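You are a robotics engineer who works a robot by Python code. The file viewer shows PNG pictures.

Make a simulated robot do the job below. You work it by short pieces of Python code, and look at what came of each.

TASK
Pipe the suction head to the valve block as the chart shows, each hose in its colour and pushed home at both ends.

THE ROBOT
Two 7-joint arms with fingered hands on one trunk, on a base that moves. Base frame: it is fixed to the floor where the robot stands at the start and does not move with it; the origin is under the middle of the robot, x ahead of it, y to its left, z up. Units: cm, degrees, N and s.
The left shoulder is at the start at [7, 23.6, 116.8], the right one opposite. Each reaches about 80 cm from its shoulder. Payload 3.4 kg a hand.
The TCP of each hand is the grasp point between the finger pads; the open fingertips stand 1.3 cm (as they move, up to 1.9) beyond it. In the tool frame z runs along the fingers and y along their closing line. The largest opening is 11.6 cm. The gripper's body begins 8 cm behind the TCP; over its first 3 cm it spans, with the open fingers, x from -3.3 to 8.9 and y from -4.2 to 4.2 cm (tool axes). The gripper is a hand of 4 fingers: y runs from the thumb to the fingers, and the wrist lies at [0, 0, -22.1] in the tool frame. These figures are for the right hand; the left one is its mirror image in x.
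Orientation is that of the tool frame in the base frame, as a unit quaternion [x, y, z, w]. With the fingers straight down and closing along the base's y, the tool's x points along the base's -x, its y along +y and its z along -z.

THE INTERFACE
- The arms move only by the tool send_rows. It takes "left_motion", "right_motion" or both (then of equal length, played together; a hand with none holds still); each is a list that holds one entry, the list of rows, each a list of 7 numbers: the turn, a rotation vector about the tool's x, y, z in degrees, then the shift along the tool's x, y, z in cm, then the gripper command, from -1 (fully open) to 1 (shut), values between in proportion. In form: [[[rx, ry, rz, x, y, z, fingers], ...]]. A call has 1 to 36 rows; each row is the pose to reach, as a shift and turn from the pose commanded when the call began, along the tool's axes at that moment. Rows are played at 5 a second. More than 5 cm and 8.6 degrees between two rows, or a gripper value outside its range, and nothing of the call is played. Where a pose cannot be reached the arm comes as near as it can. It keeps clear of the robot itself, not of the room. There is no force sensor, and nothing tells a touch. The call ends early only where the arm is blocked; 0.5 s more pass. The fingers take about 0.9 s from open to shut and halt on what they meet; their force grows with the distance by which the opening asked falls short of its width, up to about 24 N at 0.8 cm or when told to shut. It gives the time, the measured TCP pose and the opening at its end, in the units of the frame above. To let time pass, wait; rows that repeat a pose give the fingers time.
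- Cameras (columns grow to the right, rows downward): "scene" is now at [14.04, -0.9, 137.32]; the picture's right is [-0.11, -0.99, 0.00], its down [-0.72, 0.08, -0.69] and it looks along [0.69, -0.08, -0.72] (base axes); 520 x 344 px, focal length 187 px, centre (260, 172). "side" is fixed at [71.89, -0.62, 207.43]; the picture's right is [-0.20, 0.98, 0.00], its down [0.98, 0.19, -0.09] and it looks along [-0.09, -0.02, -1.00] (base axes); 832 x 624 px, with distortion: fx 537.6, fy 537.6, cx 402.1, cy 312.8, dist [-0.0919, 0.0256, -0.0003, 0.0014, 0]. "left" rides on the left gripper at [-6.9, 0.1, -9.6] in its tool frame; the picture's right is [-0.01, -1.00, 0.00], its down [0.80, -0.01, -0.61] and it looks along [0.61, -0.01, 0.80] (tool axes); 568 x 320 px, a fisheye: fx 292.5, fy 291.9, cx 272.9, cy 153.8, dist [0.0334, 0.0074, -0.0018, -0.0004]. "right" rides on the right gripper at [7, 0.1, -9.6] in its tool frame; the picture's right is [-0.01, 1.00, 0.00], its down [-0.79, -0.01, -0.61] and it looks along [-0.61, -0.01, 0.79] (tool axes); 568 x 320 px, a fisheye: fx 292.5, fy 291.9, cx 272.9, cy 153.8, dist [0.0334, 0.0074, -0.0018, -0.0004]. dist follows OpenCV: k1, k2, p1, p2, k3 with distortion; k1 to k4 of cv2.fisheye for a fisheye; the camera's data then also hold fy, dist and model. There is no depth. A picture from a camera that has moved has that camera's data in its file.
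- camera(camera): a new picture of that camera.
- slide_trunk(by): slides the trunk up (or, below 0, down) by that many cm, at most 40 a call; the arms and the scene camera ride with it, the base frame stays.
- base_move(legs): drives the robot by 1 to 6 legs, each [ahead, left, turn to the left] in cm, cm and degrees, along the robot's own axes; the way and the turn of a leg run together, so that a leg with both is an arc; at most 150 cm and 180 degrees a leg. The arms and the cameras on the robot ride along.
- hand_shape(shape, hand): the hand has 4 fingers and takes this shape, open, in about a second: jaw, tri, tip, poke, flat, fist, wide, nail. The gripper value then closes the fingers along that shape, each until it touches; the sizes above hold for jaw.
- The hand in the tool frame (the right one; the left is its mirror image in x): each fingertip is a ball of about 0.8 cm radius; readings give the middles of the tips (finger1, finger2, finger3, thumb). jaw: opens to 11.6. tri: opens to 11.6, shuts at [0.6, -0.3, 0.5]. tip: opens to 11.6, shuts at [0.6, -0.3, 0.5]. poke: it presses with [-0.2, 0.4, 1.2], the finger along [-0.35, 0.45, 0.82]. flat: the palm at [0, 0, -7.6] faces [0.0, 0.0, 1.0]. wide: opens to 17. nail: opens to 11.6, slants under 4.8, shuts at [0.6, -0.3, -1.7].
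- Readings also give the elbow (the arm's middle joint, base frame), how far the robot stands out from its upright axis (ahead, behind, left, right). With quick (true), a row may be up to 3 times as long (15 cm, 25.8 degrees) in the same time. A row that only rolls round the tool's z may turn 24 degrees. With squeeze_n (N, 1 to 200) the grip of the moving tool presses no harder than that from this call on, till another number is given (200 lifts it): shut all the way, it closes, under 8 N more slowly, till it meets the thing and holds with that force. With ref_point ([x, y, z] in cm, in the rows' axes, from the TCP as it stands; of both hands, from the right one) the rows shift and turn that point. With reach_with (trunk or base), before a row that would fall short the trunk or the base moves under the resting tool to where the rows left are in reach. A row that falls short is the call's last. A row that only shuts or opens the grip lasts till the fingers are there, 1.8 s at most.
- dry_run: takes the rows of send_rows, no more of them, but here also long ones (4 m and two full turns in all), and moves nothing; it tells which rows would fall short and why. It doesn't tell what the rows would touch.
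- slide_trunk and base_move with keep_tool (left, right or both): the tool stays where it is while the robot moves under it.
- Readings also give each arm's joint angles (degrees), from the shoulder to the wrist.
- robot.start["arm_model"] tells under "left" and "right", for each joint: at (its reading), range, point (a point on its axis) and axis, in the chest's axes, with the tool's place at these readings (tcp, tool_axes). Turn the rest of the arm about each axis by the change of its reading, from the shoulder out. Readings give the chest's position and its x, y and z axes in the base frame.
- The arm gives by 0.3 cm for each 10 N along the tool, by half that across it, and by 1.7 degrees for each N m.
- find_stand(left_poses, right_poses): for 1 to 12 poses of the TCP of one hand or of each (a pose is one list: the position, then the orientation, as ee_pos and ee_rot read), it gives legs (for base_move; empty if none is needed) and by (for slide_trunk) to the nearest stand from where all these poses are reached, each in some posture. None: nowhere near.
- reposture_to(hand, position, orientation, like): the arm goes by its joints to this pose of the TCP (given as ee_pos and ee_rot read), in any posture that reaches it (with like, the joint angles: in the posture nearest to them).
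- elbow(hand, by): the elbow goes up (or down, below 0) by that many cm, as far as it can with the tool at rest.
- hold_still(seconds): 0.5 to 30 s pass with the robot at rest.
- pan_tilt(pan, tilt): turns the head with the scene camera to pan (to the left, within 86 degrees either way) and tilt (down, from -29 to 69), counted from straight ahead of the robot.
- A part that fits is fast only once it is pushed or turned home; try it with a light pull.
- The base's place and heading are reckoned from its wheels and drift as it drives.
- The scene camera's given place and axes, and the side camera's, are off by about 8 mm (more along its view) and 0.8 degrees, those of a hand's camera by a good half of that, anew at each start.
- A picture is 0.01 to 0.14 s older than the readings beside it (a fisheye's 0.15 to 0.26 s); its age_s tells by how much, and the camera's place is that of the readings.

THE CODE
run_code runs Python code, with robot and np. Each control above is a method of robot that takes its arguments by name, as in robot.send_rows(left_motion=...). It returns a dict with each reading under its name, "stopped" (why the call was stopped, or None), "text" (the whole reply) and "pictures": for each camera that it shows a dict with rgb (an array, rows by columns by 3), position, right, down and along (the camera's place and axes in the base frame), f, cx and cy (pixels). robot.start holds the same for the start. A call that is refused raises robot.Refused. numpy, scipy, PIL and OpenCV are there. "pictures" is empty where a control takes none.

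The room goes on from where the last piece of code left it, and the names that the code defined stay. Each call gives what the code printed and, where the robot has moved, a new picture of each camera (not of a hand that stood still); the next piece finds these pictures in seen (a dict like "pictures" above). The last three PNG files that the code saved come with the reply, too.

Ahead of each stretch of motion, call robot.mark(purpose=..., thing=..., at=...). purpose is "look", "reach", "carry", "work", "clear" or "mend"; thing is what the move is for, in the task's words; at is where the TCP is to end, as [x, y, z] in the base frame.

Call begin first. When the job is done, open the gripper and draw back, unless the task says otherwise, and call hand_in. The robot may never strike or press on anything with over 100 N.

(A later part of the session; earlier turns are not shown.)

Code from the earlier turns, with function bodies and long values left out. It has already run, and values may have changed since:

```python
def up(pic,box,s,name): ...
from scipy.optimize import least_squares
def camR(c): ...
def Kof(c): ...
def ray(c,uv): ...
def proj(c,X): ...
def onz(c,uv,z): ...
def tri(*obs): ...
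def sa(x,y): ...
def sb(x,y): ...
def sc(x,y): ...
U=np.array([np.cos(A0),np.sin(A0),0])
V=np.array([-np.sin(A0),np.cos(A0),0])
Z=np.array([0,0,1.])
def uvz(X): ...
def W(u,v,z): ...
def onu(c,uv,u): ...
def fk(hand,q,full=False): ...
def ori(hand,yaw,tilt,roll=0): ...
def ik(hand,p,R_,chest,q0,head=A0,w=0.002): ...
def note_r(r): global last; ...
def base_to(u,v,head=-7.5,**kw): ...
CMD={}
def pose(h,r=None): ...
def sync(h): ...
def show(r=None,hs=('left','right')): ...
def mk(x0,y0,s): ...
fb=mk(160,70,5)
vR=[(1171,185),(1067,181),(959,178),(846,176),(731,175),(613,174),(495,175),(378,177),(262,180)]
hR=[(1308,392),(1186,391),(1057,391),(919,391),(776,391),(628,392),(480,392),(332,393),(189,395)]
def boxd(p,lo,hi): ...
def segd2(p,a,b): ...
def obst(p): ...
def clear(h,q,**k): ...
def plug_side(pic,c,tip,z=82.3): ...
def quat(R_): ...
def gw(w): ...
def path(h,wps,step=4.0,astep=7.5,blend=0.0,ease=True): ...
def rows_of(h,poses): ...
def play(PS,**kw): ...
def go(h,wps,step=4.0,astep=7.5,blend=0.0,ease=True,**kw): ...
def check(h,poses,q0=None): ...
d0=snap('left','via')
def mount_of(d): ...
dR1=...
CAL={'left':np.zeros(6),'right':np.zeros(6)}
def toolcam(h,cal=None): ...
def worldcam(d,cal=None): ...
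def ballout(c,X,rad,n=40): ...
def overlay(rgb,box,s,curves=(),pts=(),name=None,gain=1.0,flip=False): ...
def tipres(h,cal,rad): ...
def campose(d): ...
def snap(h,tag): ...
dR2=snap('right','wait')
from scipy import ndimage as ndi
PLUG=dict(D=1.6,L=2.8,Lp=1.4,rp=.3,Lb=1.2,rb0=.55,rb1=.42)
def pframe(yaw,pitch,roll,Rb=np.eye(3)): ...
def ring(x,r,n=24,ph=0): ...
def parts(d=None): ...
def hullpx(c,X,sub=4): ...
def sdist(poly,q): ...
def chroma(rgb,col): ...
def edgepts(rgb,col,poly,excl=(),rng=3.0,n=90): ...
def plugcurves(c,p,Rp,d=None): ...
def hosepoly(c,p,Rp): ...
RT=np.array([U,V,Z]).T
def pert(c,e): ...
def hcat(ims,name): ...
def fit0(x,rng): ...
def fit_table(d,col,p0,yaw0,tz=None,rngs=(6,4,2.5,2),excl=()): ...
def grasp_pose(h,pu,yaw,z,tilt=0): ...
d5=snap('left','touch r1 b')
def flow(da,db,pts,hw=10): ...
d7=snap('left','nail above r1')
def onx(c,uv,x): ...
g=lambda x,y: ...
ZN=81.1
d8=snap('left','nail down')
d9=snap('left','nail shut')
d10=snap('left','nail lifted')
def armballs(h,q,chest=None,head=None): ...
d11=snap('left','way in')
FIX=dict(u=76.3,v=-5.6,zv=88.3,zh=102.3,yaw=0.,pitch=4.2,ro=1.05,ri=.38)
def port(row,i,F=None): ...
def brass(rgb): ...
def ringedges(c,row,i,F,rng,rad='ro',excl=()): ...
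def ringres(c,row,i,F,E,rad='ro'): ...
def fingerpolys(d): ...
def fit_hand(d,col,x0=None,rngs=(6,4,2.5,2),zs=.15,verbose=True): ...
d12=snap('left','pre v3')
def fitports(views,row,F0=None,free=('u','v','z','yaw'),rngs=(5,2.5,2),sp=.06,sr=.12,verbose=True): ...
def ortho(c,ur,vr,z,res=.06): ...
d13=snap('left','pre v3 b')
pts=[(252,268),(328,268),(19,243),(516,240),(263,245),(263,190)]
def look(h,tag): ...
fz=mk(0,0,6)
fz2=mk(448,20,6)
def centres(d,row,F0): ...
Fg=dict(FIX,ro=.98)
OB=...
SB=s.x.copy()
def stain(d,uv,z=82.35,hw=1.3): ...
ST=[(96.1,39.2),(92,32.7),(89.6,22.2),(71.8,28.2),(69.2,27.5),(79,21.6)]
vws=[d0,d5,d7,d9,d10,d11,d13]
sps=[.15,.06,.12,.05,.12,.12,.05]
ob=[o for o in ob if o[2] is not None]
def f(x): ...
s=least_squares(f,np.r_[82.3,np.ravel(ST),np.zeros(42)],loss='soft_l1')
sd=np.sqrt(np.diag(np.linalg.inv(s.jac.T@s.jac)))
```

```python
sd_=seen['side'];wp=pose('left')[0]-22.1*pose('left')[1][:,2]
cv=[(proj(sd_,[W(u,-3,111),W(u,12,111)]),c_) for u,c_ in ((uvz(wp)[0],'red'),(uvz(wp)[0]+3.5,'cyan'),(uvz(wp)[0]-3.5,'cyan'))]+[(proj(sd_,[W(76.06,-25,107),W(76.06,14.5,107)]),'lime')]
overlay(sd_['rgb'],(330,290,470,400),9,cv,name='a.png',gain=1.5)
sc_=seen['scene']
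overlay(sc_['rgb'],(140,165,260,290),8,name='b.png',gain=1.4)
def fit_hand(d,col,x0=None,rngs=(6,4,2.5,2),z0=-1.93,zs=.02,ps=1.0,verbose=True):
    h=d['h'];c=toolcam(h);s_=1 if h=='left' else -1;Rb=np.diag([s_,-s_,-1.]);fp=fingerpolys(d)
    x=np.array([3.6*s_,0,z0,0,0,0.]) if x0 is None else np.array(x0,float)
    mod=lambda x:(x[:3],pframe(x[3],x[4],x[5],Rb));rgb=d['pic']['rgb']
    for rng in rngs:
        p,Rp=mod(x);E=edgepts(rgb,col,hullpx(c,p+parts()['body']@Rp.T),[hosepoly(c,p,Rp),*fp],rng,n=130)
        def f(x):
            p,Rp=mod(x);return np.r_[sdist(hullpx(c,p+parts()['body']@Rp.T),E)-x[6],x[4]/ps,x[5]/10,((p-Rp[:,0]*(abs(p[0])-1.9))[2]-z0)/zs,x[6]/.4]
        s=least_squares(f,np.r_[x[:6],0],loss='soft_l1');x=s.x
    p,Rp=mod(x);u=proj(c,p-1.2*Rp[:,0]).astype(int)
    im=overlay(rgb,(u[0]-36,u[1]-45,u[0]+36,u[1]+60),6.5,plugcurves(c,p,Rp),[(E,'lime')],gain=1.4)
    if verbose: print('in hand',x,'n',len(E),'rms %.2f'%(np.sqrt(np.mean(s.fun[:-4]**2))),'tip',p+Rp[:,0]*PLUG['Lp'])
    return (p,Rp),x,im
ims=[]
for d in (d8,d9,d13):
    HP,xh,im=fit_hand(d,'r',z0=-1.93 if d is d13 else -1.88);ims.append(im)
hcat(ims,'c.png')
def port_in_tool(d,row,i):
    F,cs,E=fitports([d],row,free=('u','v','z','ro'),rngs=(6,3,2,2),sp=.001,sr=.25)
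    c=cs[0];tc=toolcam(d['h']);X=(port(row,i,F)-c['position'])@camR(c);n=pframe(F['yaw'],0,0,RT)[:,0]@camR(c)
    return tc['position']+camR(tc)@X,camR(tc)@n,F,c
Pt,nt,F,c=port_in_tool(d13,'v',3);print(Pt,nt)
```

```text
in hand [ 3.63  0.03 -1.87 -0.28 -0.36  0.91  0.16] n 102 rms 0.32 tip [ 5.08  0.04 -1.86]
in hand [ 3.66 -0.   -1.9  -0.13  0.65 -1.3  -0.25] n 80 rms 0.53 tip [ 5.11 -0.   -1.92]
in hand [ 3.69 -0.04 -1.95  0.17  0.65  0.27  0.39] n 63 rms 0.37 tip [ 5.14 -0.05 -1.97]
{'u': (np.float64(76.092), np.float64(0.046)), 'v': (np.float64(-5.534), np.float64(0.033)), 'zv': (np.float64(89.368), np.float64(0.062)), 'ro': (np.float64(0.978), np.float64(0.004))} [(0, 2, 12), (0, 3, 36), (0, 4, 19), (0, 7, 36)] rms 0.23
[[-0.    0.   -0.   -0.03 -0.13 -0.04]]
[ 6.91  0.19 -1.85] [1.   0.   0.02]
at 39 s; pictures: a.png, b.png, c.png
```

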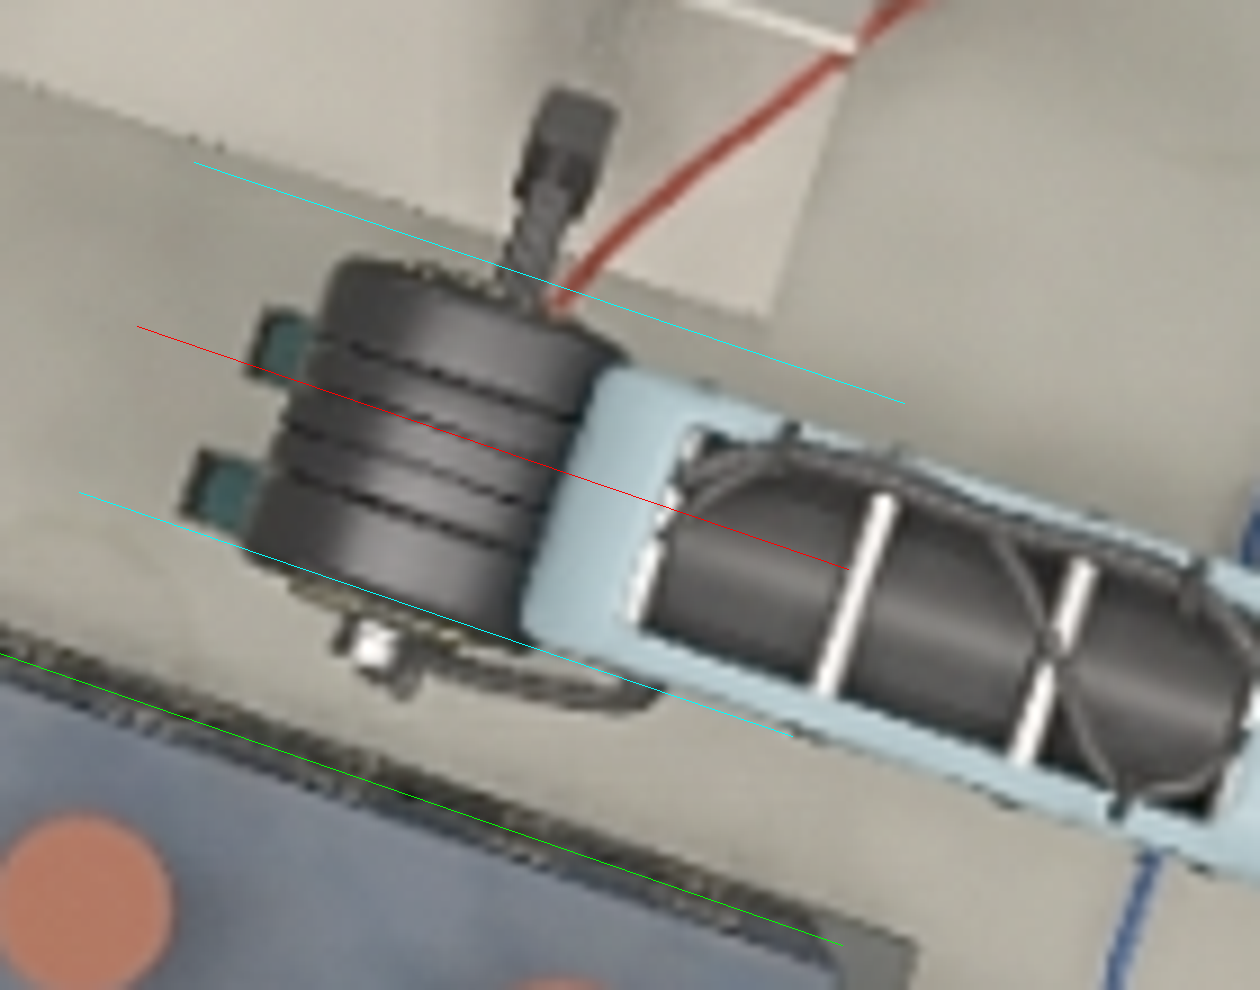

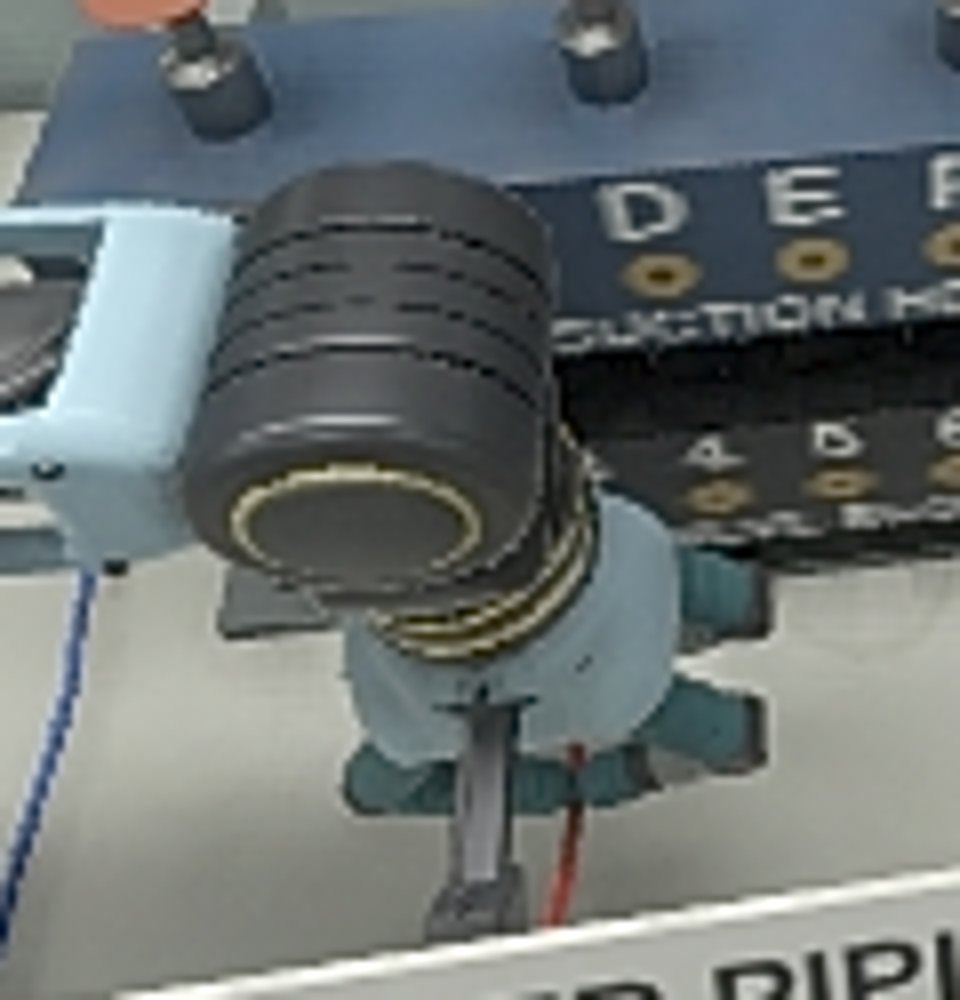

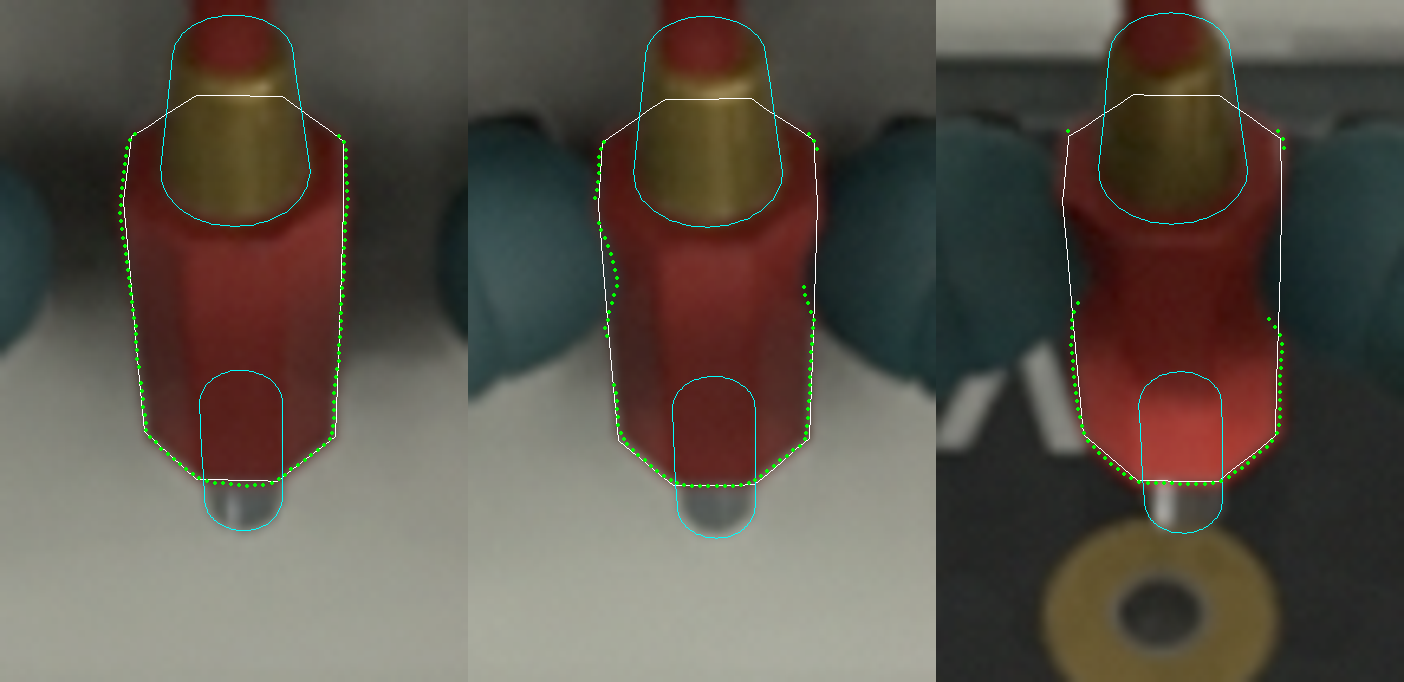

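```python
def aim(h,HP,Pt,nt,depth,dz=0.,dv=0.):
    """commanded pose that puts the pin's tip `depth` cm into the port (same orientation)"""
    tip=HP[0]+HP[1][:,0]*PLUG['Lp'];p,R_=CMD[h]
    return p+R_@(Pt+nt*depth-tip)+dz*Z+dv*V,R_
robot.mark(purpose='work',thing='red hose into valve port 3',at=aim('left',HP,Pt,nt,1.45)[0].tolist())
a=aim('left',HP,Pt,nt,-1.0);b=aim('left',HP,Pt,nt,-.2)
r=go('left',[(*a,1.,.8),(*b,1.,.5)],ease=False)
d14=look('left','v3 -0.2');show(hs=['left'])
HP,xh,im=fit_hand(d14,'r',xh[:6])
Pt,nt,F,c=port_in_tool(d14,'v',3);print(Pt,nt)
hcat([im,overlay(d14['pic']['rgb'],(225,170,301,280),6.5,gain=1.5)],'a.png')
```

```text
t 41.0 stopped None base [34.41, -9.49, -7.8] chest [ 35.82  -5.12 116.82]
left uvz [70.8   2.89 87.24] err [-0.17  0.12 -0.12] [-0.17  0.07 -0.3 ] w 0.17 elbow [ 65.91  33.32 113.57] q [82.8, 37.5, -97.3, 123.6, 77.6, -83.2, -2.8]
   tips [[-1.83, 0.86, -1.69], [1.91, 1.27, -1.78], [1.93, -1.32, -1.87], [-1.88, -0.75, -1.63]]
in hand [ 3.68 -0.04 -1.95  0.26  0.62 -0.38  0.43] n 64 rms 0.39 tip [ 5.13 -0.05 -1.97]
{'u': (np.float64(76.004), np.float64(0.065)), 'v': (np.float64(-5.509), np.float64(0.058)), 'zv': (np.float64(89.321), np.float64(0.066)), 'ro': (np.float64(0.987), np.float64(0.007))} [(0, 3, 24), (0, 7, 26)] rms 0.10
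[[-0.    0.   -0.   -0.02  0.04  0.  ]]
[ 5.28 -0.02 -1.92] [1.   0.   0.02]
at 41 s; pictures: scene, left, side, a.png
```

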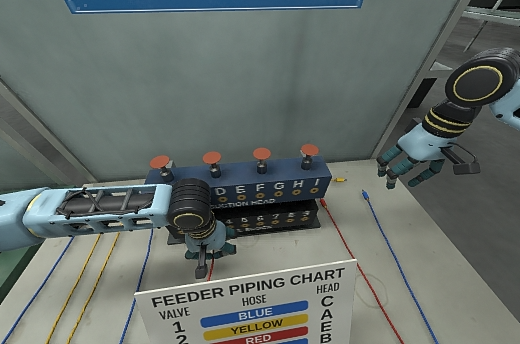

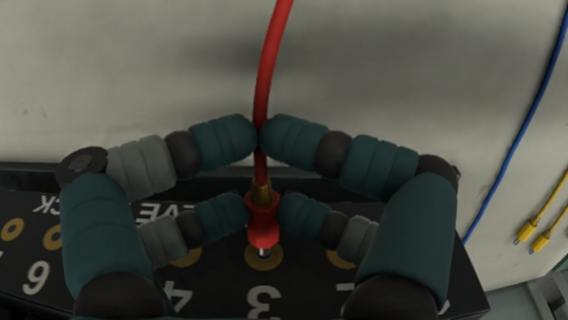

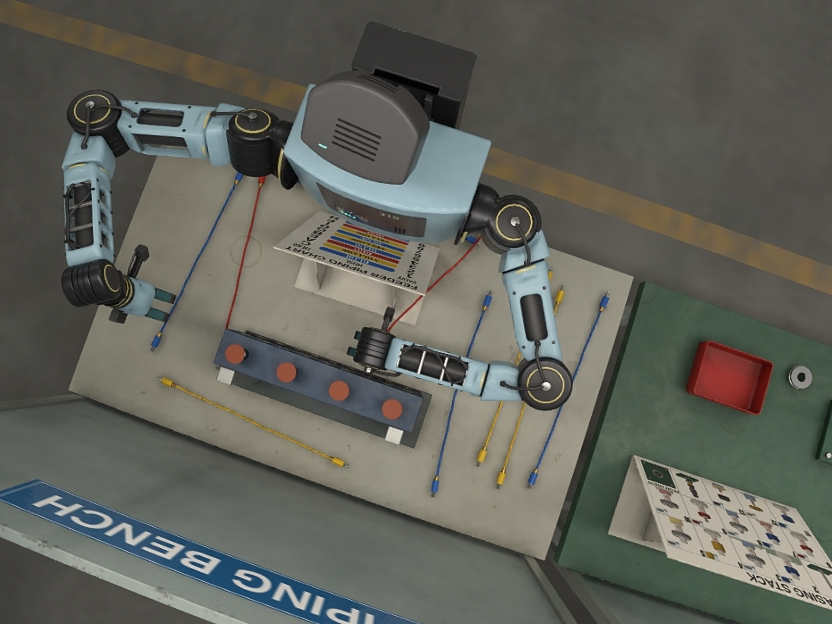

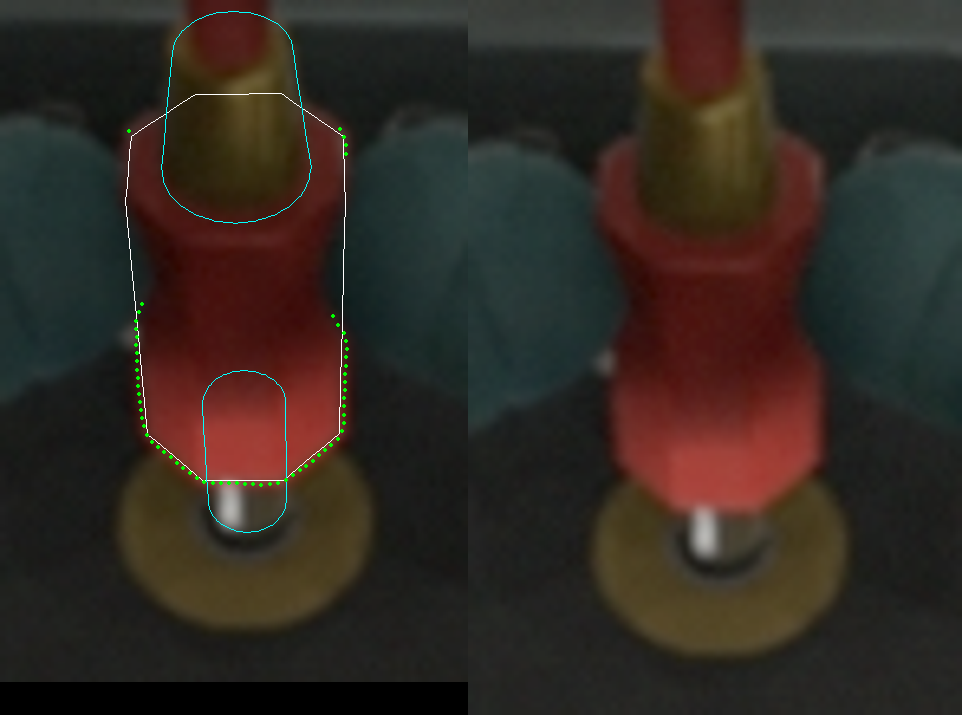

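```python
b=aim('left',HP,Pt,nt,.75)
r=go('left',[(*b,1.,.3)],ease=False)
d15=look('left','v3 .75');show(hs=['left'])
HP2,xh2,im=fit_hand(d15,'r',xh[:6])
Pt2,nt2,F,c=port_in_tool(d15,'v',3);print(Pt2,nt2)
hcat([overlay(d['pic']['rgb'],(215,160,311,280),7,gain=1.6) for d in (d14,d15)],'a.png')
```

```text
t 42.5 stopped None base [34.41, -9.49, -7.8] chest [ 35.8   -4.95 116.84]
left uvz [71.52  2.74 87.39] err [-0.34 -0.    0.07] [-0.17  0.07 -0.41] w 0.17 elbow [ 66.31  32.76 113.24] q [82.8, 37.1, -97.0, 122.0, 77.9, -83.2, -4.2]
   tips [[-1.94, 0.91, -1.58], [1.91, 1.27, -1.78], [1.93, -1.32, -1.87], [-1.88, -0.75, -1.63]]
in hand [ 3.69 -0.04 -1.95  0.76  0.44  0.11  0.44] n 65 rms 0.49 tip [ 5.14 -0.06 -1.96]
{'u': (np.float64(76.111), np.float64(0.071)), 'v': (np.float64(-5.506), np.float64(0.063)), 'zv': (np.float64(89.372), np.float64(0.067)), 'ro': (np.float64(0.974), np.float64(0.009))} [(0, 3, 12), (0, 7, 22)] rms 0.14
[[-0.    0.   -0.   -0.04  0.07 -0.12]]
[ 4.6  -0.04 -1.9 ] [1.   0.   0.02]
at 43 s; pictures: scene, left, side, a.png
```

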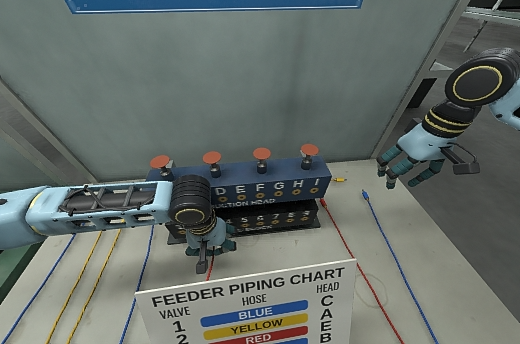

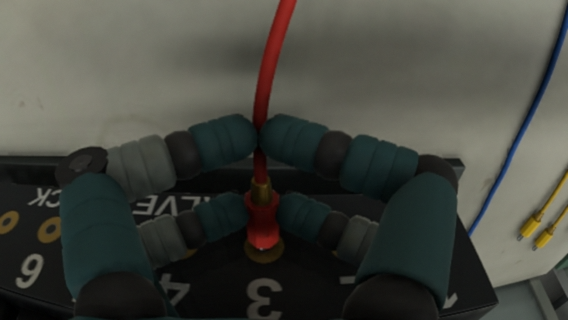

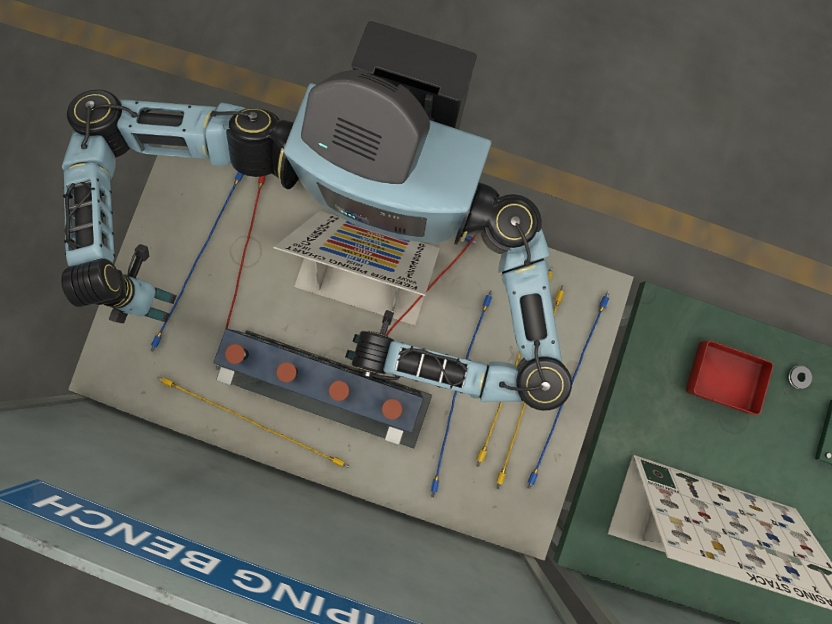

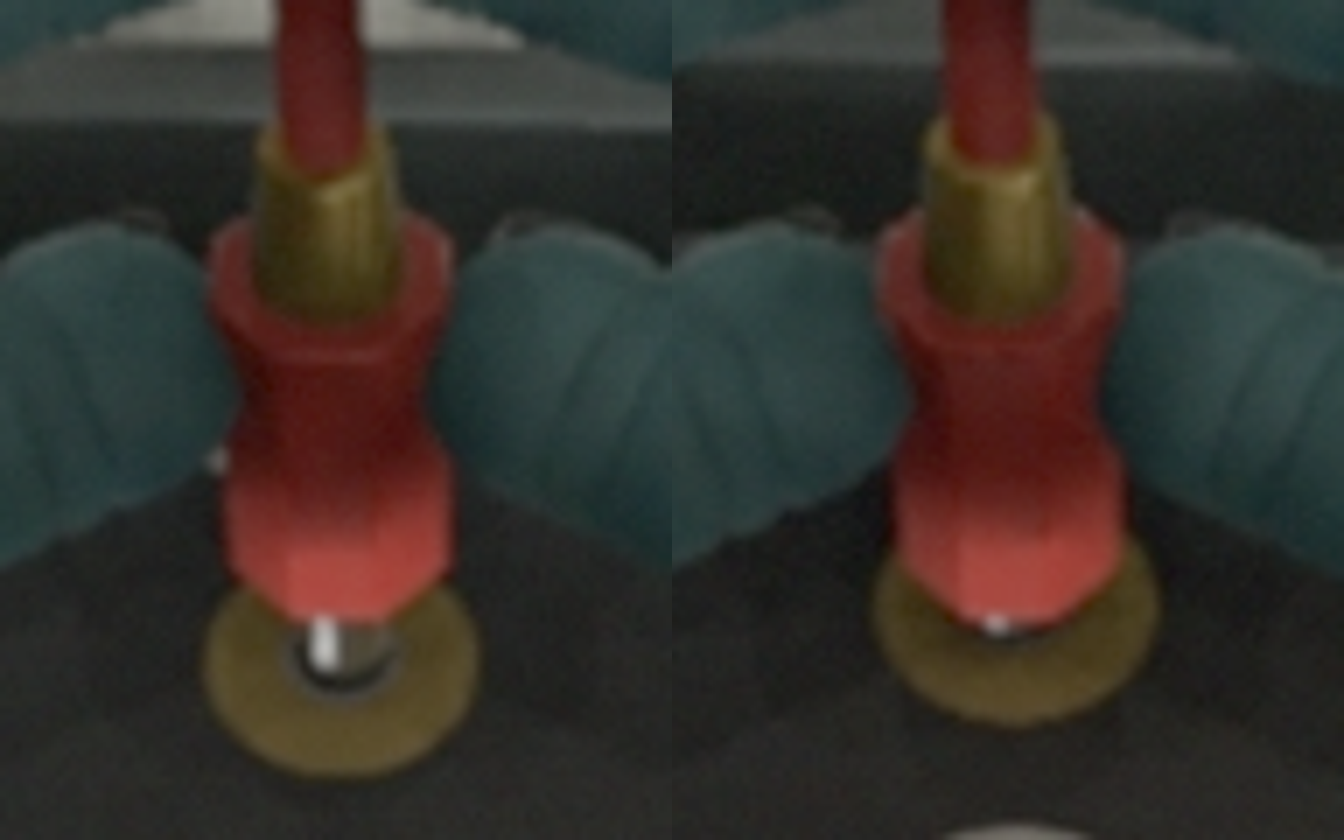

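```python
p0,R_=CMD['left'];ax=R_@nt
r=play({'left':[(p0,R_,1.)]+[(p0+ax*s_,R_,1.) for s_ in (.3,.6,.9,1.2)]},squeeze_n=14)
d16=look('left','v3 home');show(hs=['left'])
HP2,xh2,im=fit_hand(d16,'r',xh[:6])
Pt2,nt2,F,c=port_in_tool(d16,'v',3);print(Pt2,nt2)
hcat([overlay(d['pic']['rgb'],(215,160,311,280),7,gain=1.8) for d in (d15,d16)],'a.png')
overlay(seen['scene']['rgb'] if False else robot.camera(camera='side')['pictures']['side']['rgb'],(330,290,470,400),9,name='b.png',gain=1.5)
```

```text
t 44.5 stopped None base [34.4, -9.49, -7.8] chest [ 35.61  -4.95 116.8 ]
left uvz [72.4   2.81 87.32] err [-0.67  0.08  0.  ] [-0.15 -0.16 -0.41] w 0.21 elbow [ 66.13  32.53 114.  ] q [82.8, 36.7, -96.8, 119.9, 78.3, -83.0, -6.0]
   tips [[-1.93, 0.77, -1.69], [1.91, 1.22, -1.77], [1.89, -1.14, -1.78], [-1.92, -0.69, -1.67]]
in hand [ 3.67 -0.03 -1.94  0.87  0.14  0.66  0.48] n 53 rms 0.39 tip [ 5.12 -0.05 -1.94]
{'u': (np.float64(76.06), np.float64(0.195)), 'v': (np.float64(-5.533), np.float64(0.191)), 'zv': (np.float64(89.35), np.float64(0.111)), 'ro': (np.float64(0.982), np.float64(0.011))} [(0, 6, 12), (0, 7, 14)] rms 0.08
[[-0.    0.   -0.   -0.02  0.03  0.03]]
[ 3.73 -0.05 -1.91] [ 1.   -0.    0.02]
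at 44 s; pictures: scene, left, side, a.png, b.png
```

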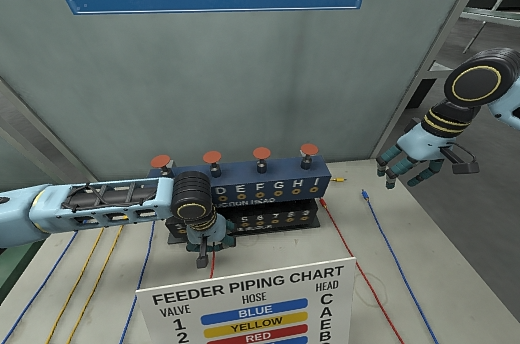

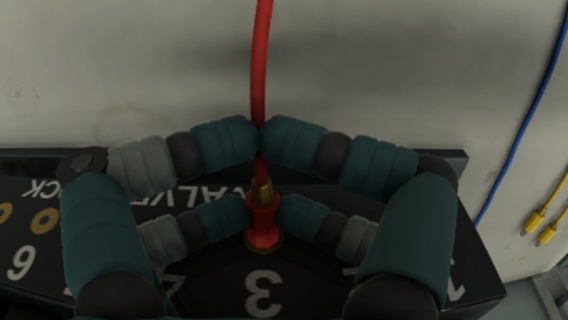

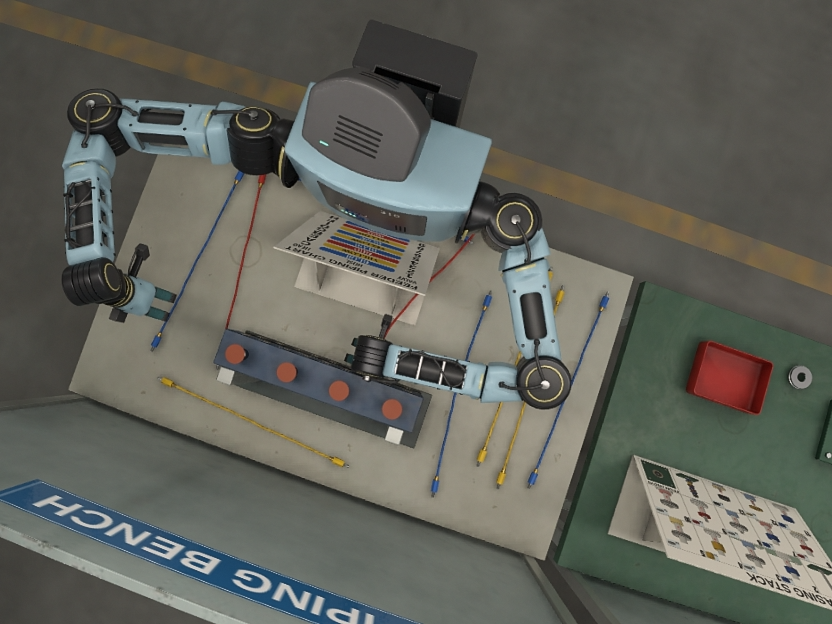

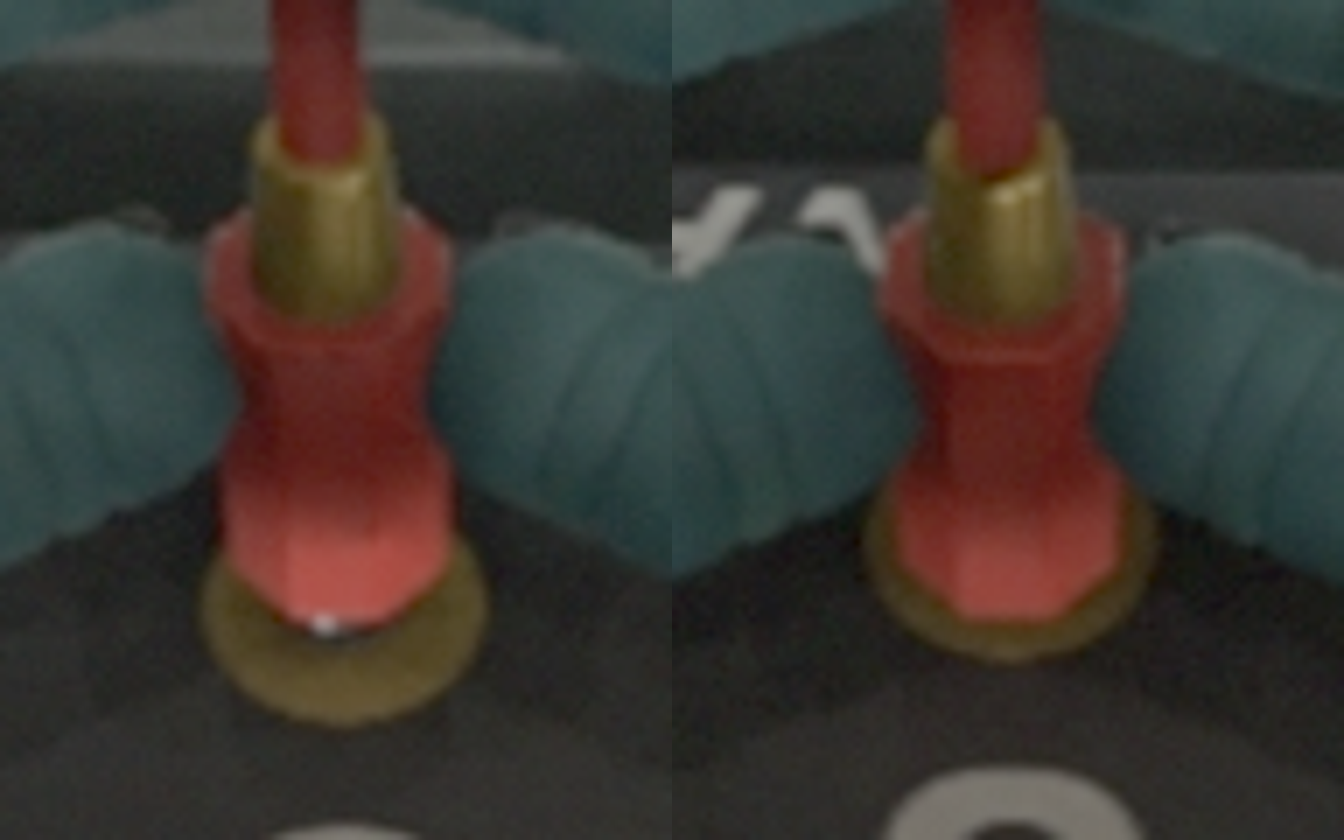

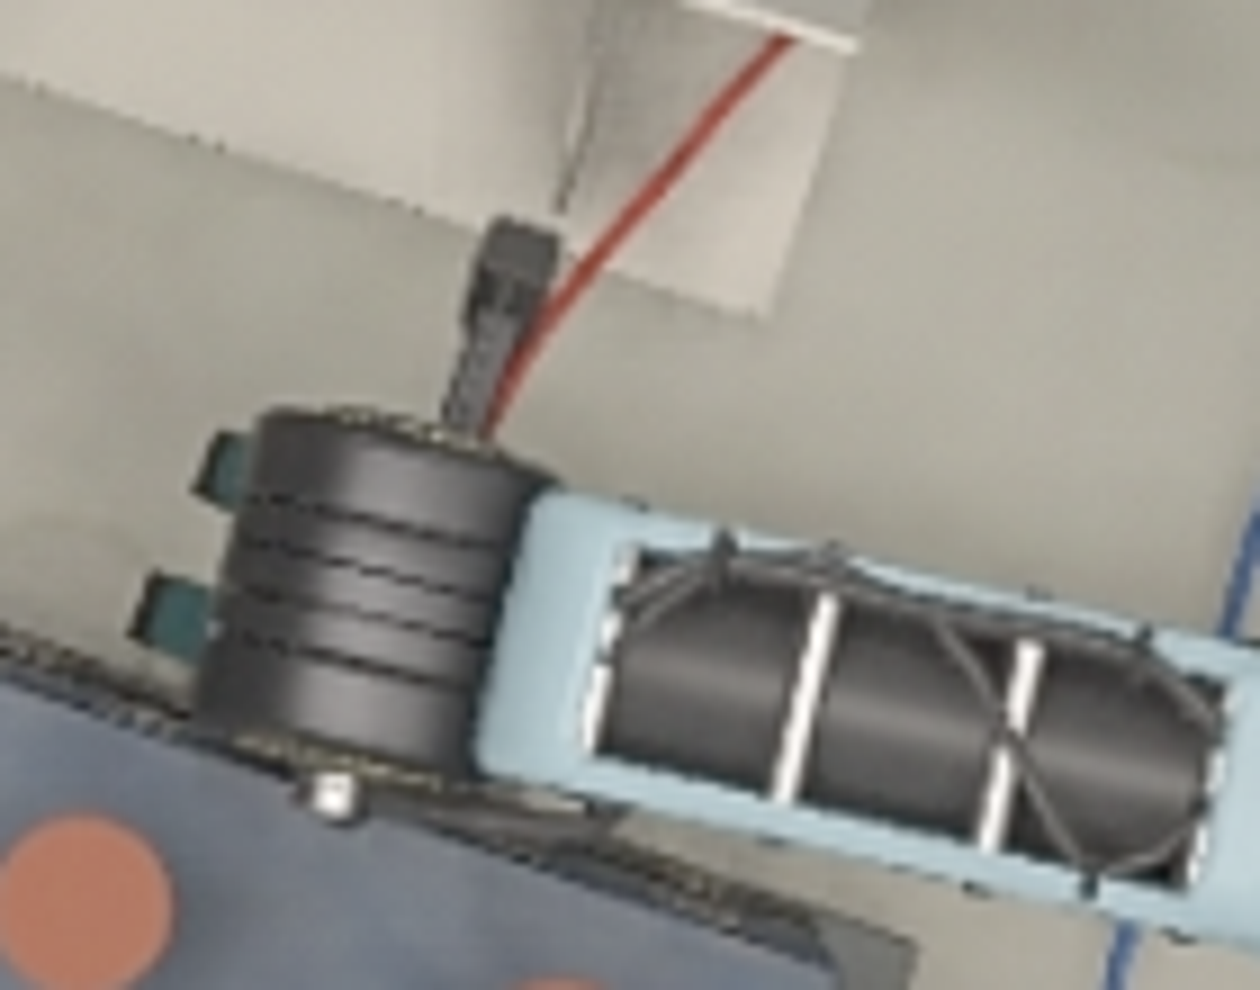

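```python
p0,R_=CMD['left']
r=play({'left':[(p0-ax*s_,R_,1.) for s_ in (.4,.75)]},squeeze_n=5)
d17=look('left','v3 pull');show(hs=['left'])
HP2,xh2,im=fit_hand(d17,'r',xh[:6])
Pt2,nt2,F,c=port_in_tool(d17,'v',3);print(Pt2,nt2)
hcat([overlay(d['pic']['rgb'],(215,160,311,280),7,gain=1.8) for d in (d16,d17)],'a.png')
print(flow(d16,d17,[(263,293),(18,260),(263,245),(263,195),(45,221)],8)-[(263,293),(18,260),(263,245),(263,195),(45,221)])
```

```text
t 45.9 stopped None base [34.42, -9.49, -7.8] chest [ 35.9   -5.01 116.72]
left uvz [72.11  2.74 87.41] err [-0.21 -0.    0.09] [-0.28  0.06 -0.3 ] w 0.11 elbow [ 66.13  32.71 113.45] q [82.7, 36.9, -96.6, 120.8, 78.2, -83.2, -5.1]
   tips [[-1.86, 0.86, -1.66], [1.84, 1.27, -1.73], [1.85, -1.29, -1.67], [-1.92, -0.69, -1.67]]
in hand [ 3.73 -0.03 -1.95  0.72  0.6   0.38  0.46] n 61 rms 0.50 tip [ 5.18 -0.05 -1.97]
{'u': (np.float64(75.95), np.float64(0.198)), 'v': (np.float64(-5.503), np.float64(0.194)), 'zv': (np.float64(89.348), np.float64(0.116)), 'ro': (np.float64(0.977), np.float64(0.011))} [(0, 6, 11), (0, 7, 16)] rms 0.09
[[-0.    0.   -0.   -0.03  0.04  0.04]]
[ 3.82 -0.09 -1.93] [1.   0.   0.02]
[[-0.15  0.93]
 [ 1.05  0.52]
 [-0.09  0.63]
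 [ 0.2  -0.52]
 [ 0.78  0.73]]
at 46 s; pictures: scene, side, a.png
```

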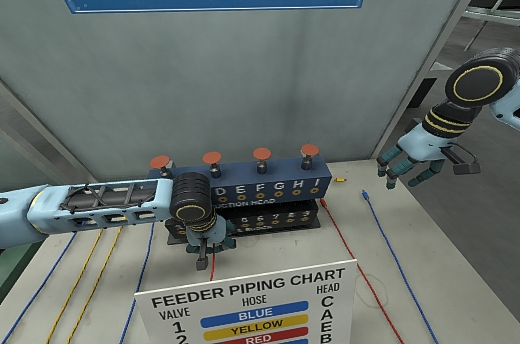

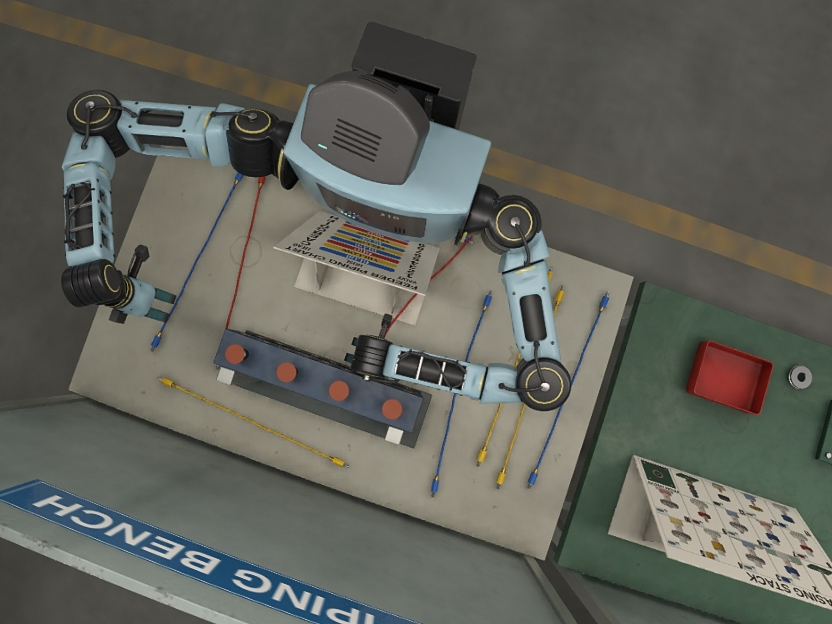

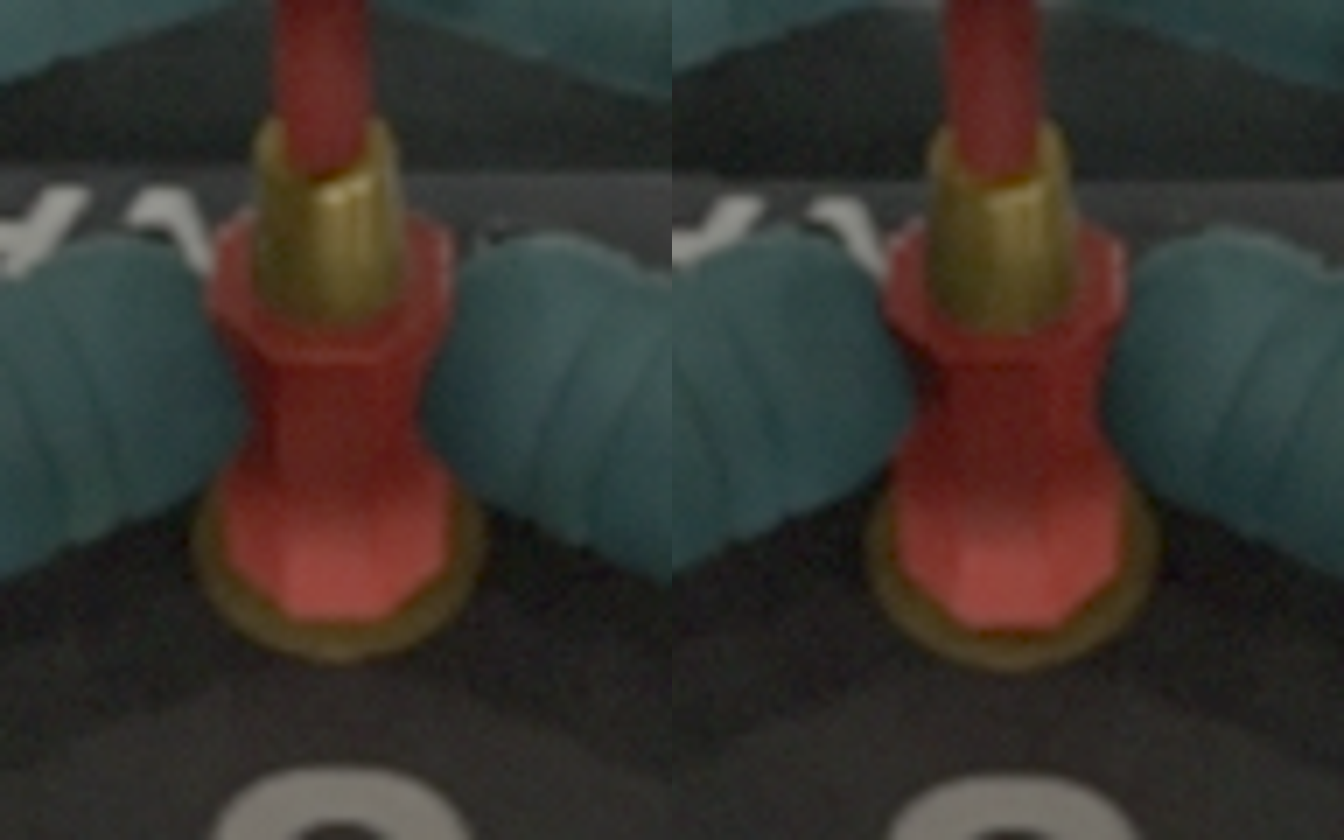

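```python
p0,R_=CMD['left']
r=play({'left':[(p0-ax*.25,R_,1.)]})
d18=look('left','v3 pull2');show(hs=['left'])
HP2,xh2,im=fit_hand(d18,'r',xh[:6])
Pt2,nt2,F,c=port_in_tool(d18,'v',3);print(Pt2,nt2)
hcat([overlay(d['pic']['rgb'],(215,160,311,280),7,gain=1.8) for d in (d17,d18)],'a.png')
print(flow(d17,d18,[(263,293),(18,260),(263,245),(263,195),(45,221)],8)-[(263,293),(18,260),(263,245),(263,195),(45,221)])
```

```text
t 46.9 stopped None base [34.42, -9.49, -7.8] chest [ 36.13  -4.92 116.99]
left uvz [72.14  2.84 87.38] err [0.07 0.1  0.06] [-0.29  0.18 -0.3 ] w 0.12 elbow [ 66.    32.74 113.26] q [82.7, 37.1, -96.6, 121.2, 78.1, -83.3, -4.9]
   tips [[-1.86, 0.86, -1.66], [1.84, 1.27, -1.73], [1.85, -1.29, -1.67], [-1.92, -0.69, -1.67]]
in hand [ 3.8  -0.   -1.93  0.09  0.08  0.55  0.29] n 61 rms 0.41 tip [ 5.25 -0.   -1.94]
{'u': (np.float64(75.999), np.float64(0.199)), 'v': (np.float64(-5.46), np.float64(0.195)), 'zv': (np.float64(89.33), np.float64(0.116)), 'ro': (np.float64(0.981), np.float64(0.011))} [(0, 6, 11), (0, 7, 16)] rms 0.09
[[-0.    0.   -0.   -0.03  0.04  0.04]]
[ 3.88 -0.05 -1.93] [1.   0.   0.02]
[[-0.55  0.61]
 [ 0.14  0.64]
 [-0.33  0.63]
 [-0.52  0.26]
 [ 0.18  0.66]]
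at 47 s; pictures: scene, side, a.png
```

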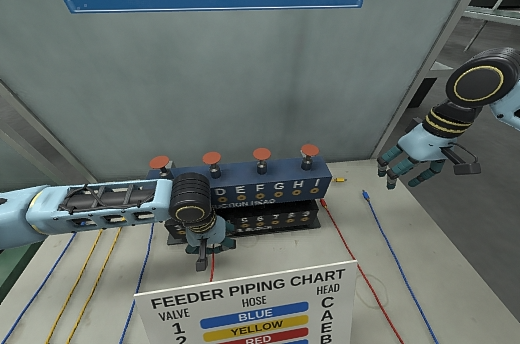

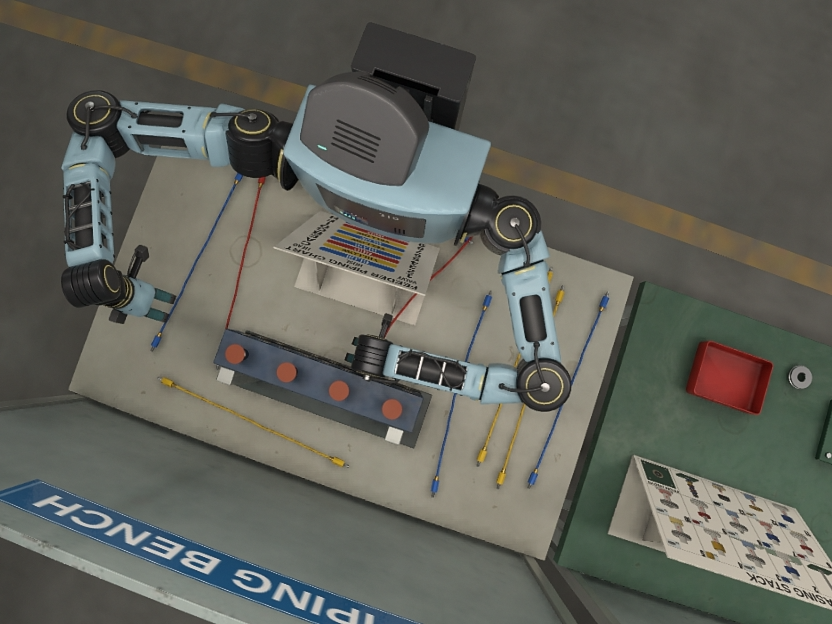

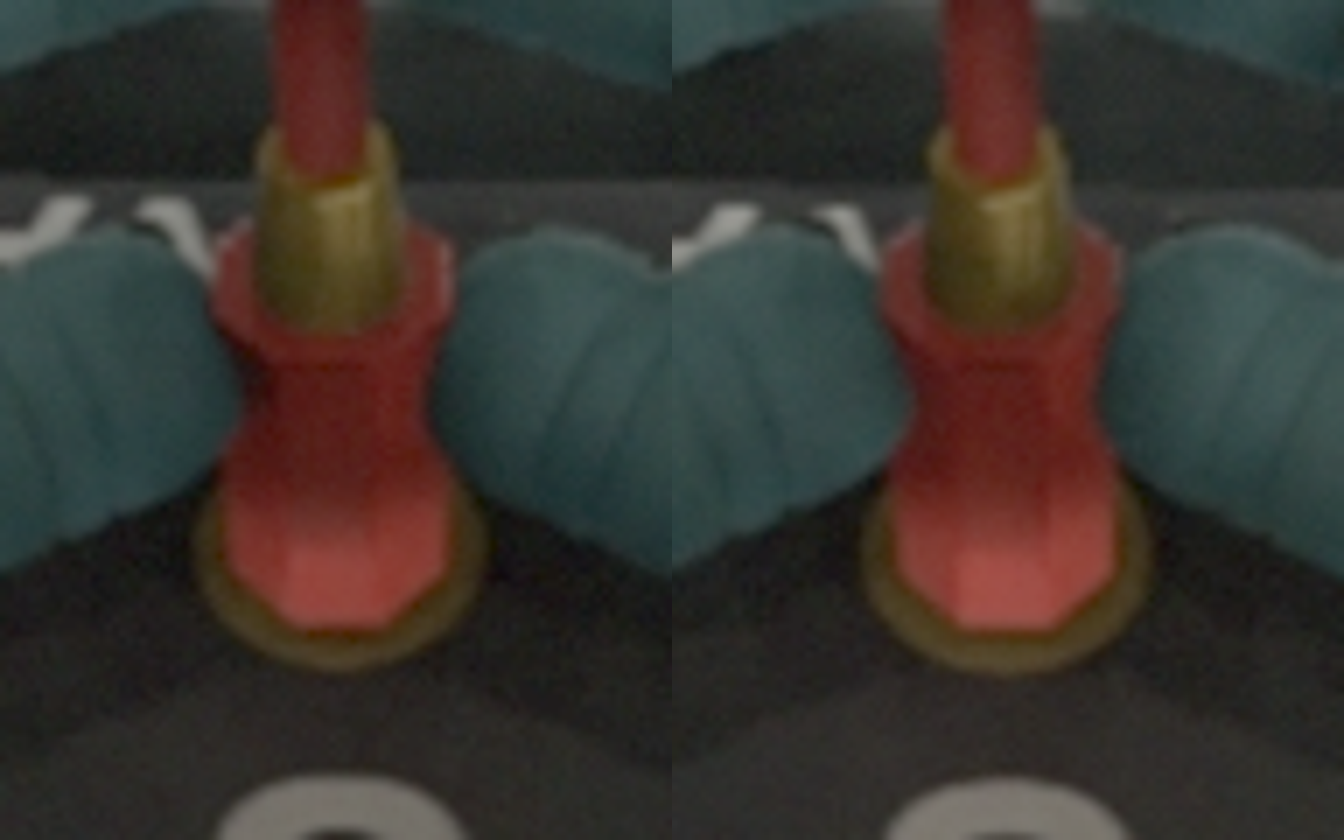

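```python
def release(h,w=2.5):
    p,R_=CMD[h];p=p+U*.3
    return play({h:[(p,R_,gw(w)),(p,R_,gw(w))]})
def upwp(h,dz=2.6):
    p,R_=CMD[h];return (p-R_[:,2]*dz-U*.6,R_,None,1.6)
def hover(h,pu,yaw,z=84.8):
    p,R_=grasp_pose(h,pu,yaw,z);return (p,R_,gw(2.6))
pu,yw,im=fit_table(d0,'b',(97.3,24.8),5)
robot.mark(purpose='clear',thing='red hose at valve 3',at=W(70,10,91).tolist())
release('left')
robot.mark(purpose='reach',thing='blue hose plug',at=grasp_pose('left',pu,yw,ZN)[0].tolist())
ps=path('left',[upwp('left'),(W(70,8,91.5),ori('left',0,1)),(W(70.5,23,91.5),ori('left',2,0)),(W(77,25,90),ori('left',3,0)),hover('left',pu,yw)],blend=.6)
check('left',ps);play({'left':ps})
d=look('left','hover b1');show(hs=['left'])
pu,yw,im=fit_table(d,'b',pu,yw);im.save('a.png')
```

```text
plug [96.86 24.74 83.03] yaw 6.6 roll -14.2 n 63 rms 0.21
n 14 ikerr 0.0 worst [((-1.3, 'valve', 'pin'), [72.2, 2.7, 88.1]), ((-0.9, 'valve', 'pin'), [71.7, 3.1, 89.6])] qend [ 81.  41. -94.  65.  88. -78. -59.]
t 51.7 stopped None base [34.41, -9.49, -7.8] chest [ 35.97  -4.84 117.09]
left uvz [93.12 24.45 84.57] err [-0.06  0.14 -0.23] [-0.09 -0.24 -0.16] w 2.54 elbow [ 64.81  34.74 113.4 ] q [81.2, 42.0, -94.7, 67.0, 88.0, -77.3, -57.7]
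   tips [[-1.85, 2.04, -1.71], [1.89, 2.01, -1.78], [1.88, -2.05, -1.72], [-1.87, -2.04, -1.59]]
plug [96.89 24.81 83.11] yaw 6.7 roll 0.2 n 73 rms 0.35
at 52 s; pictures: scene, left, side, a.png
```

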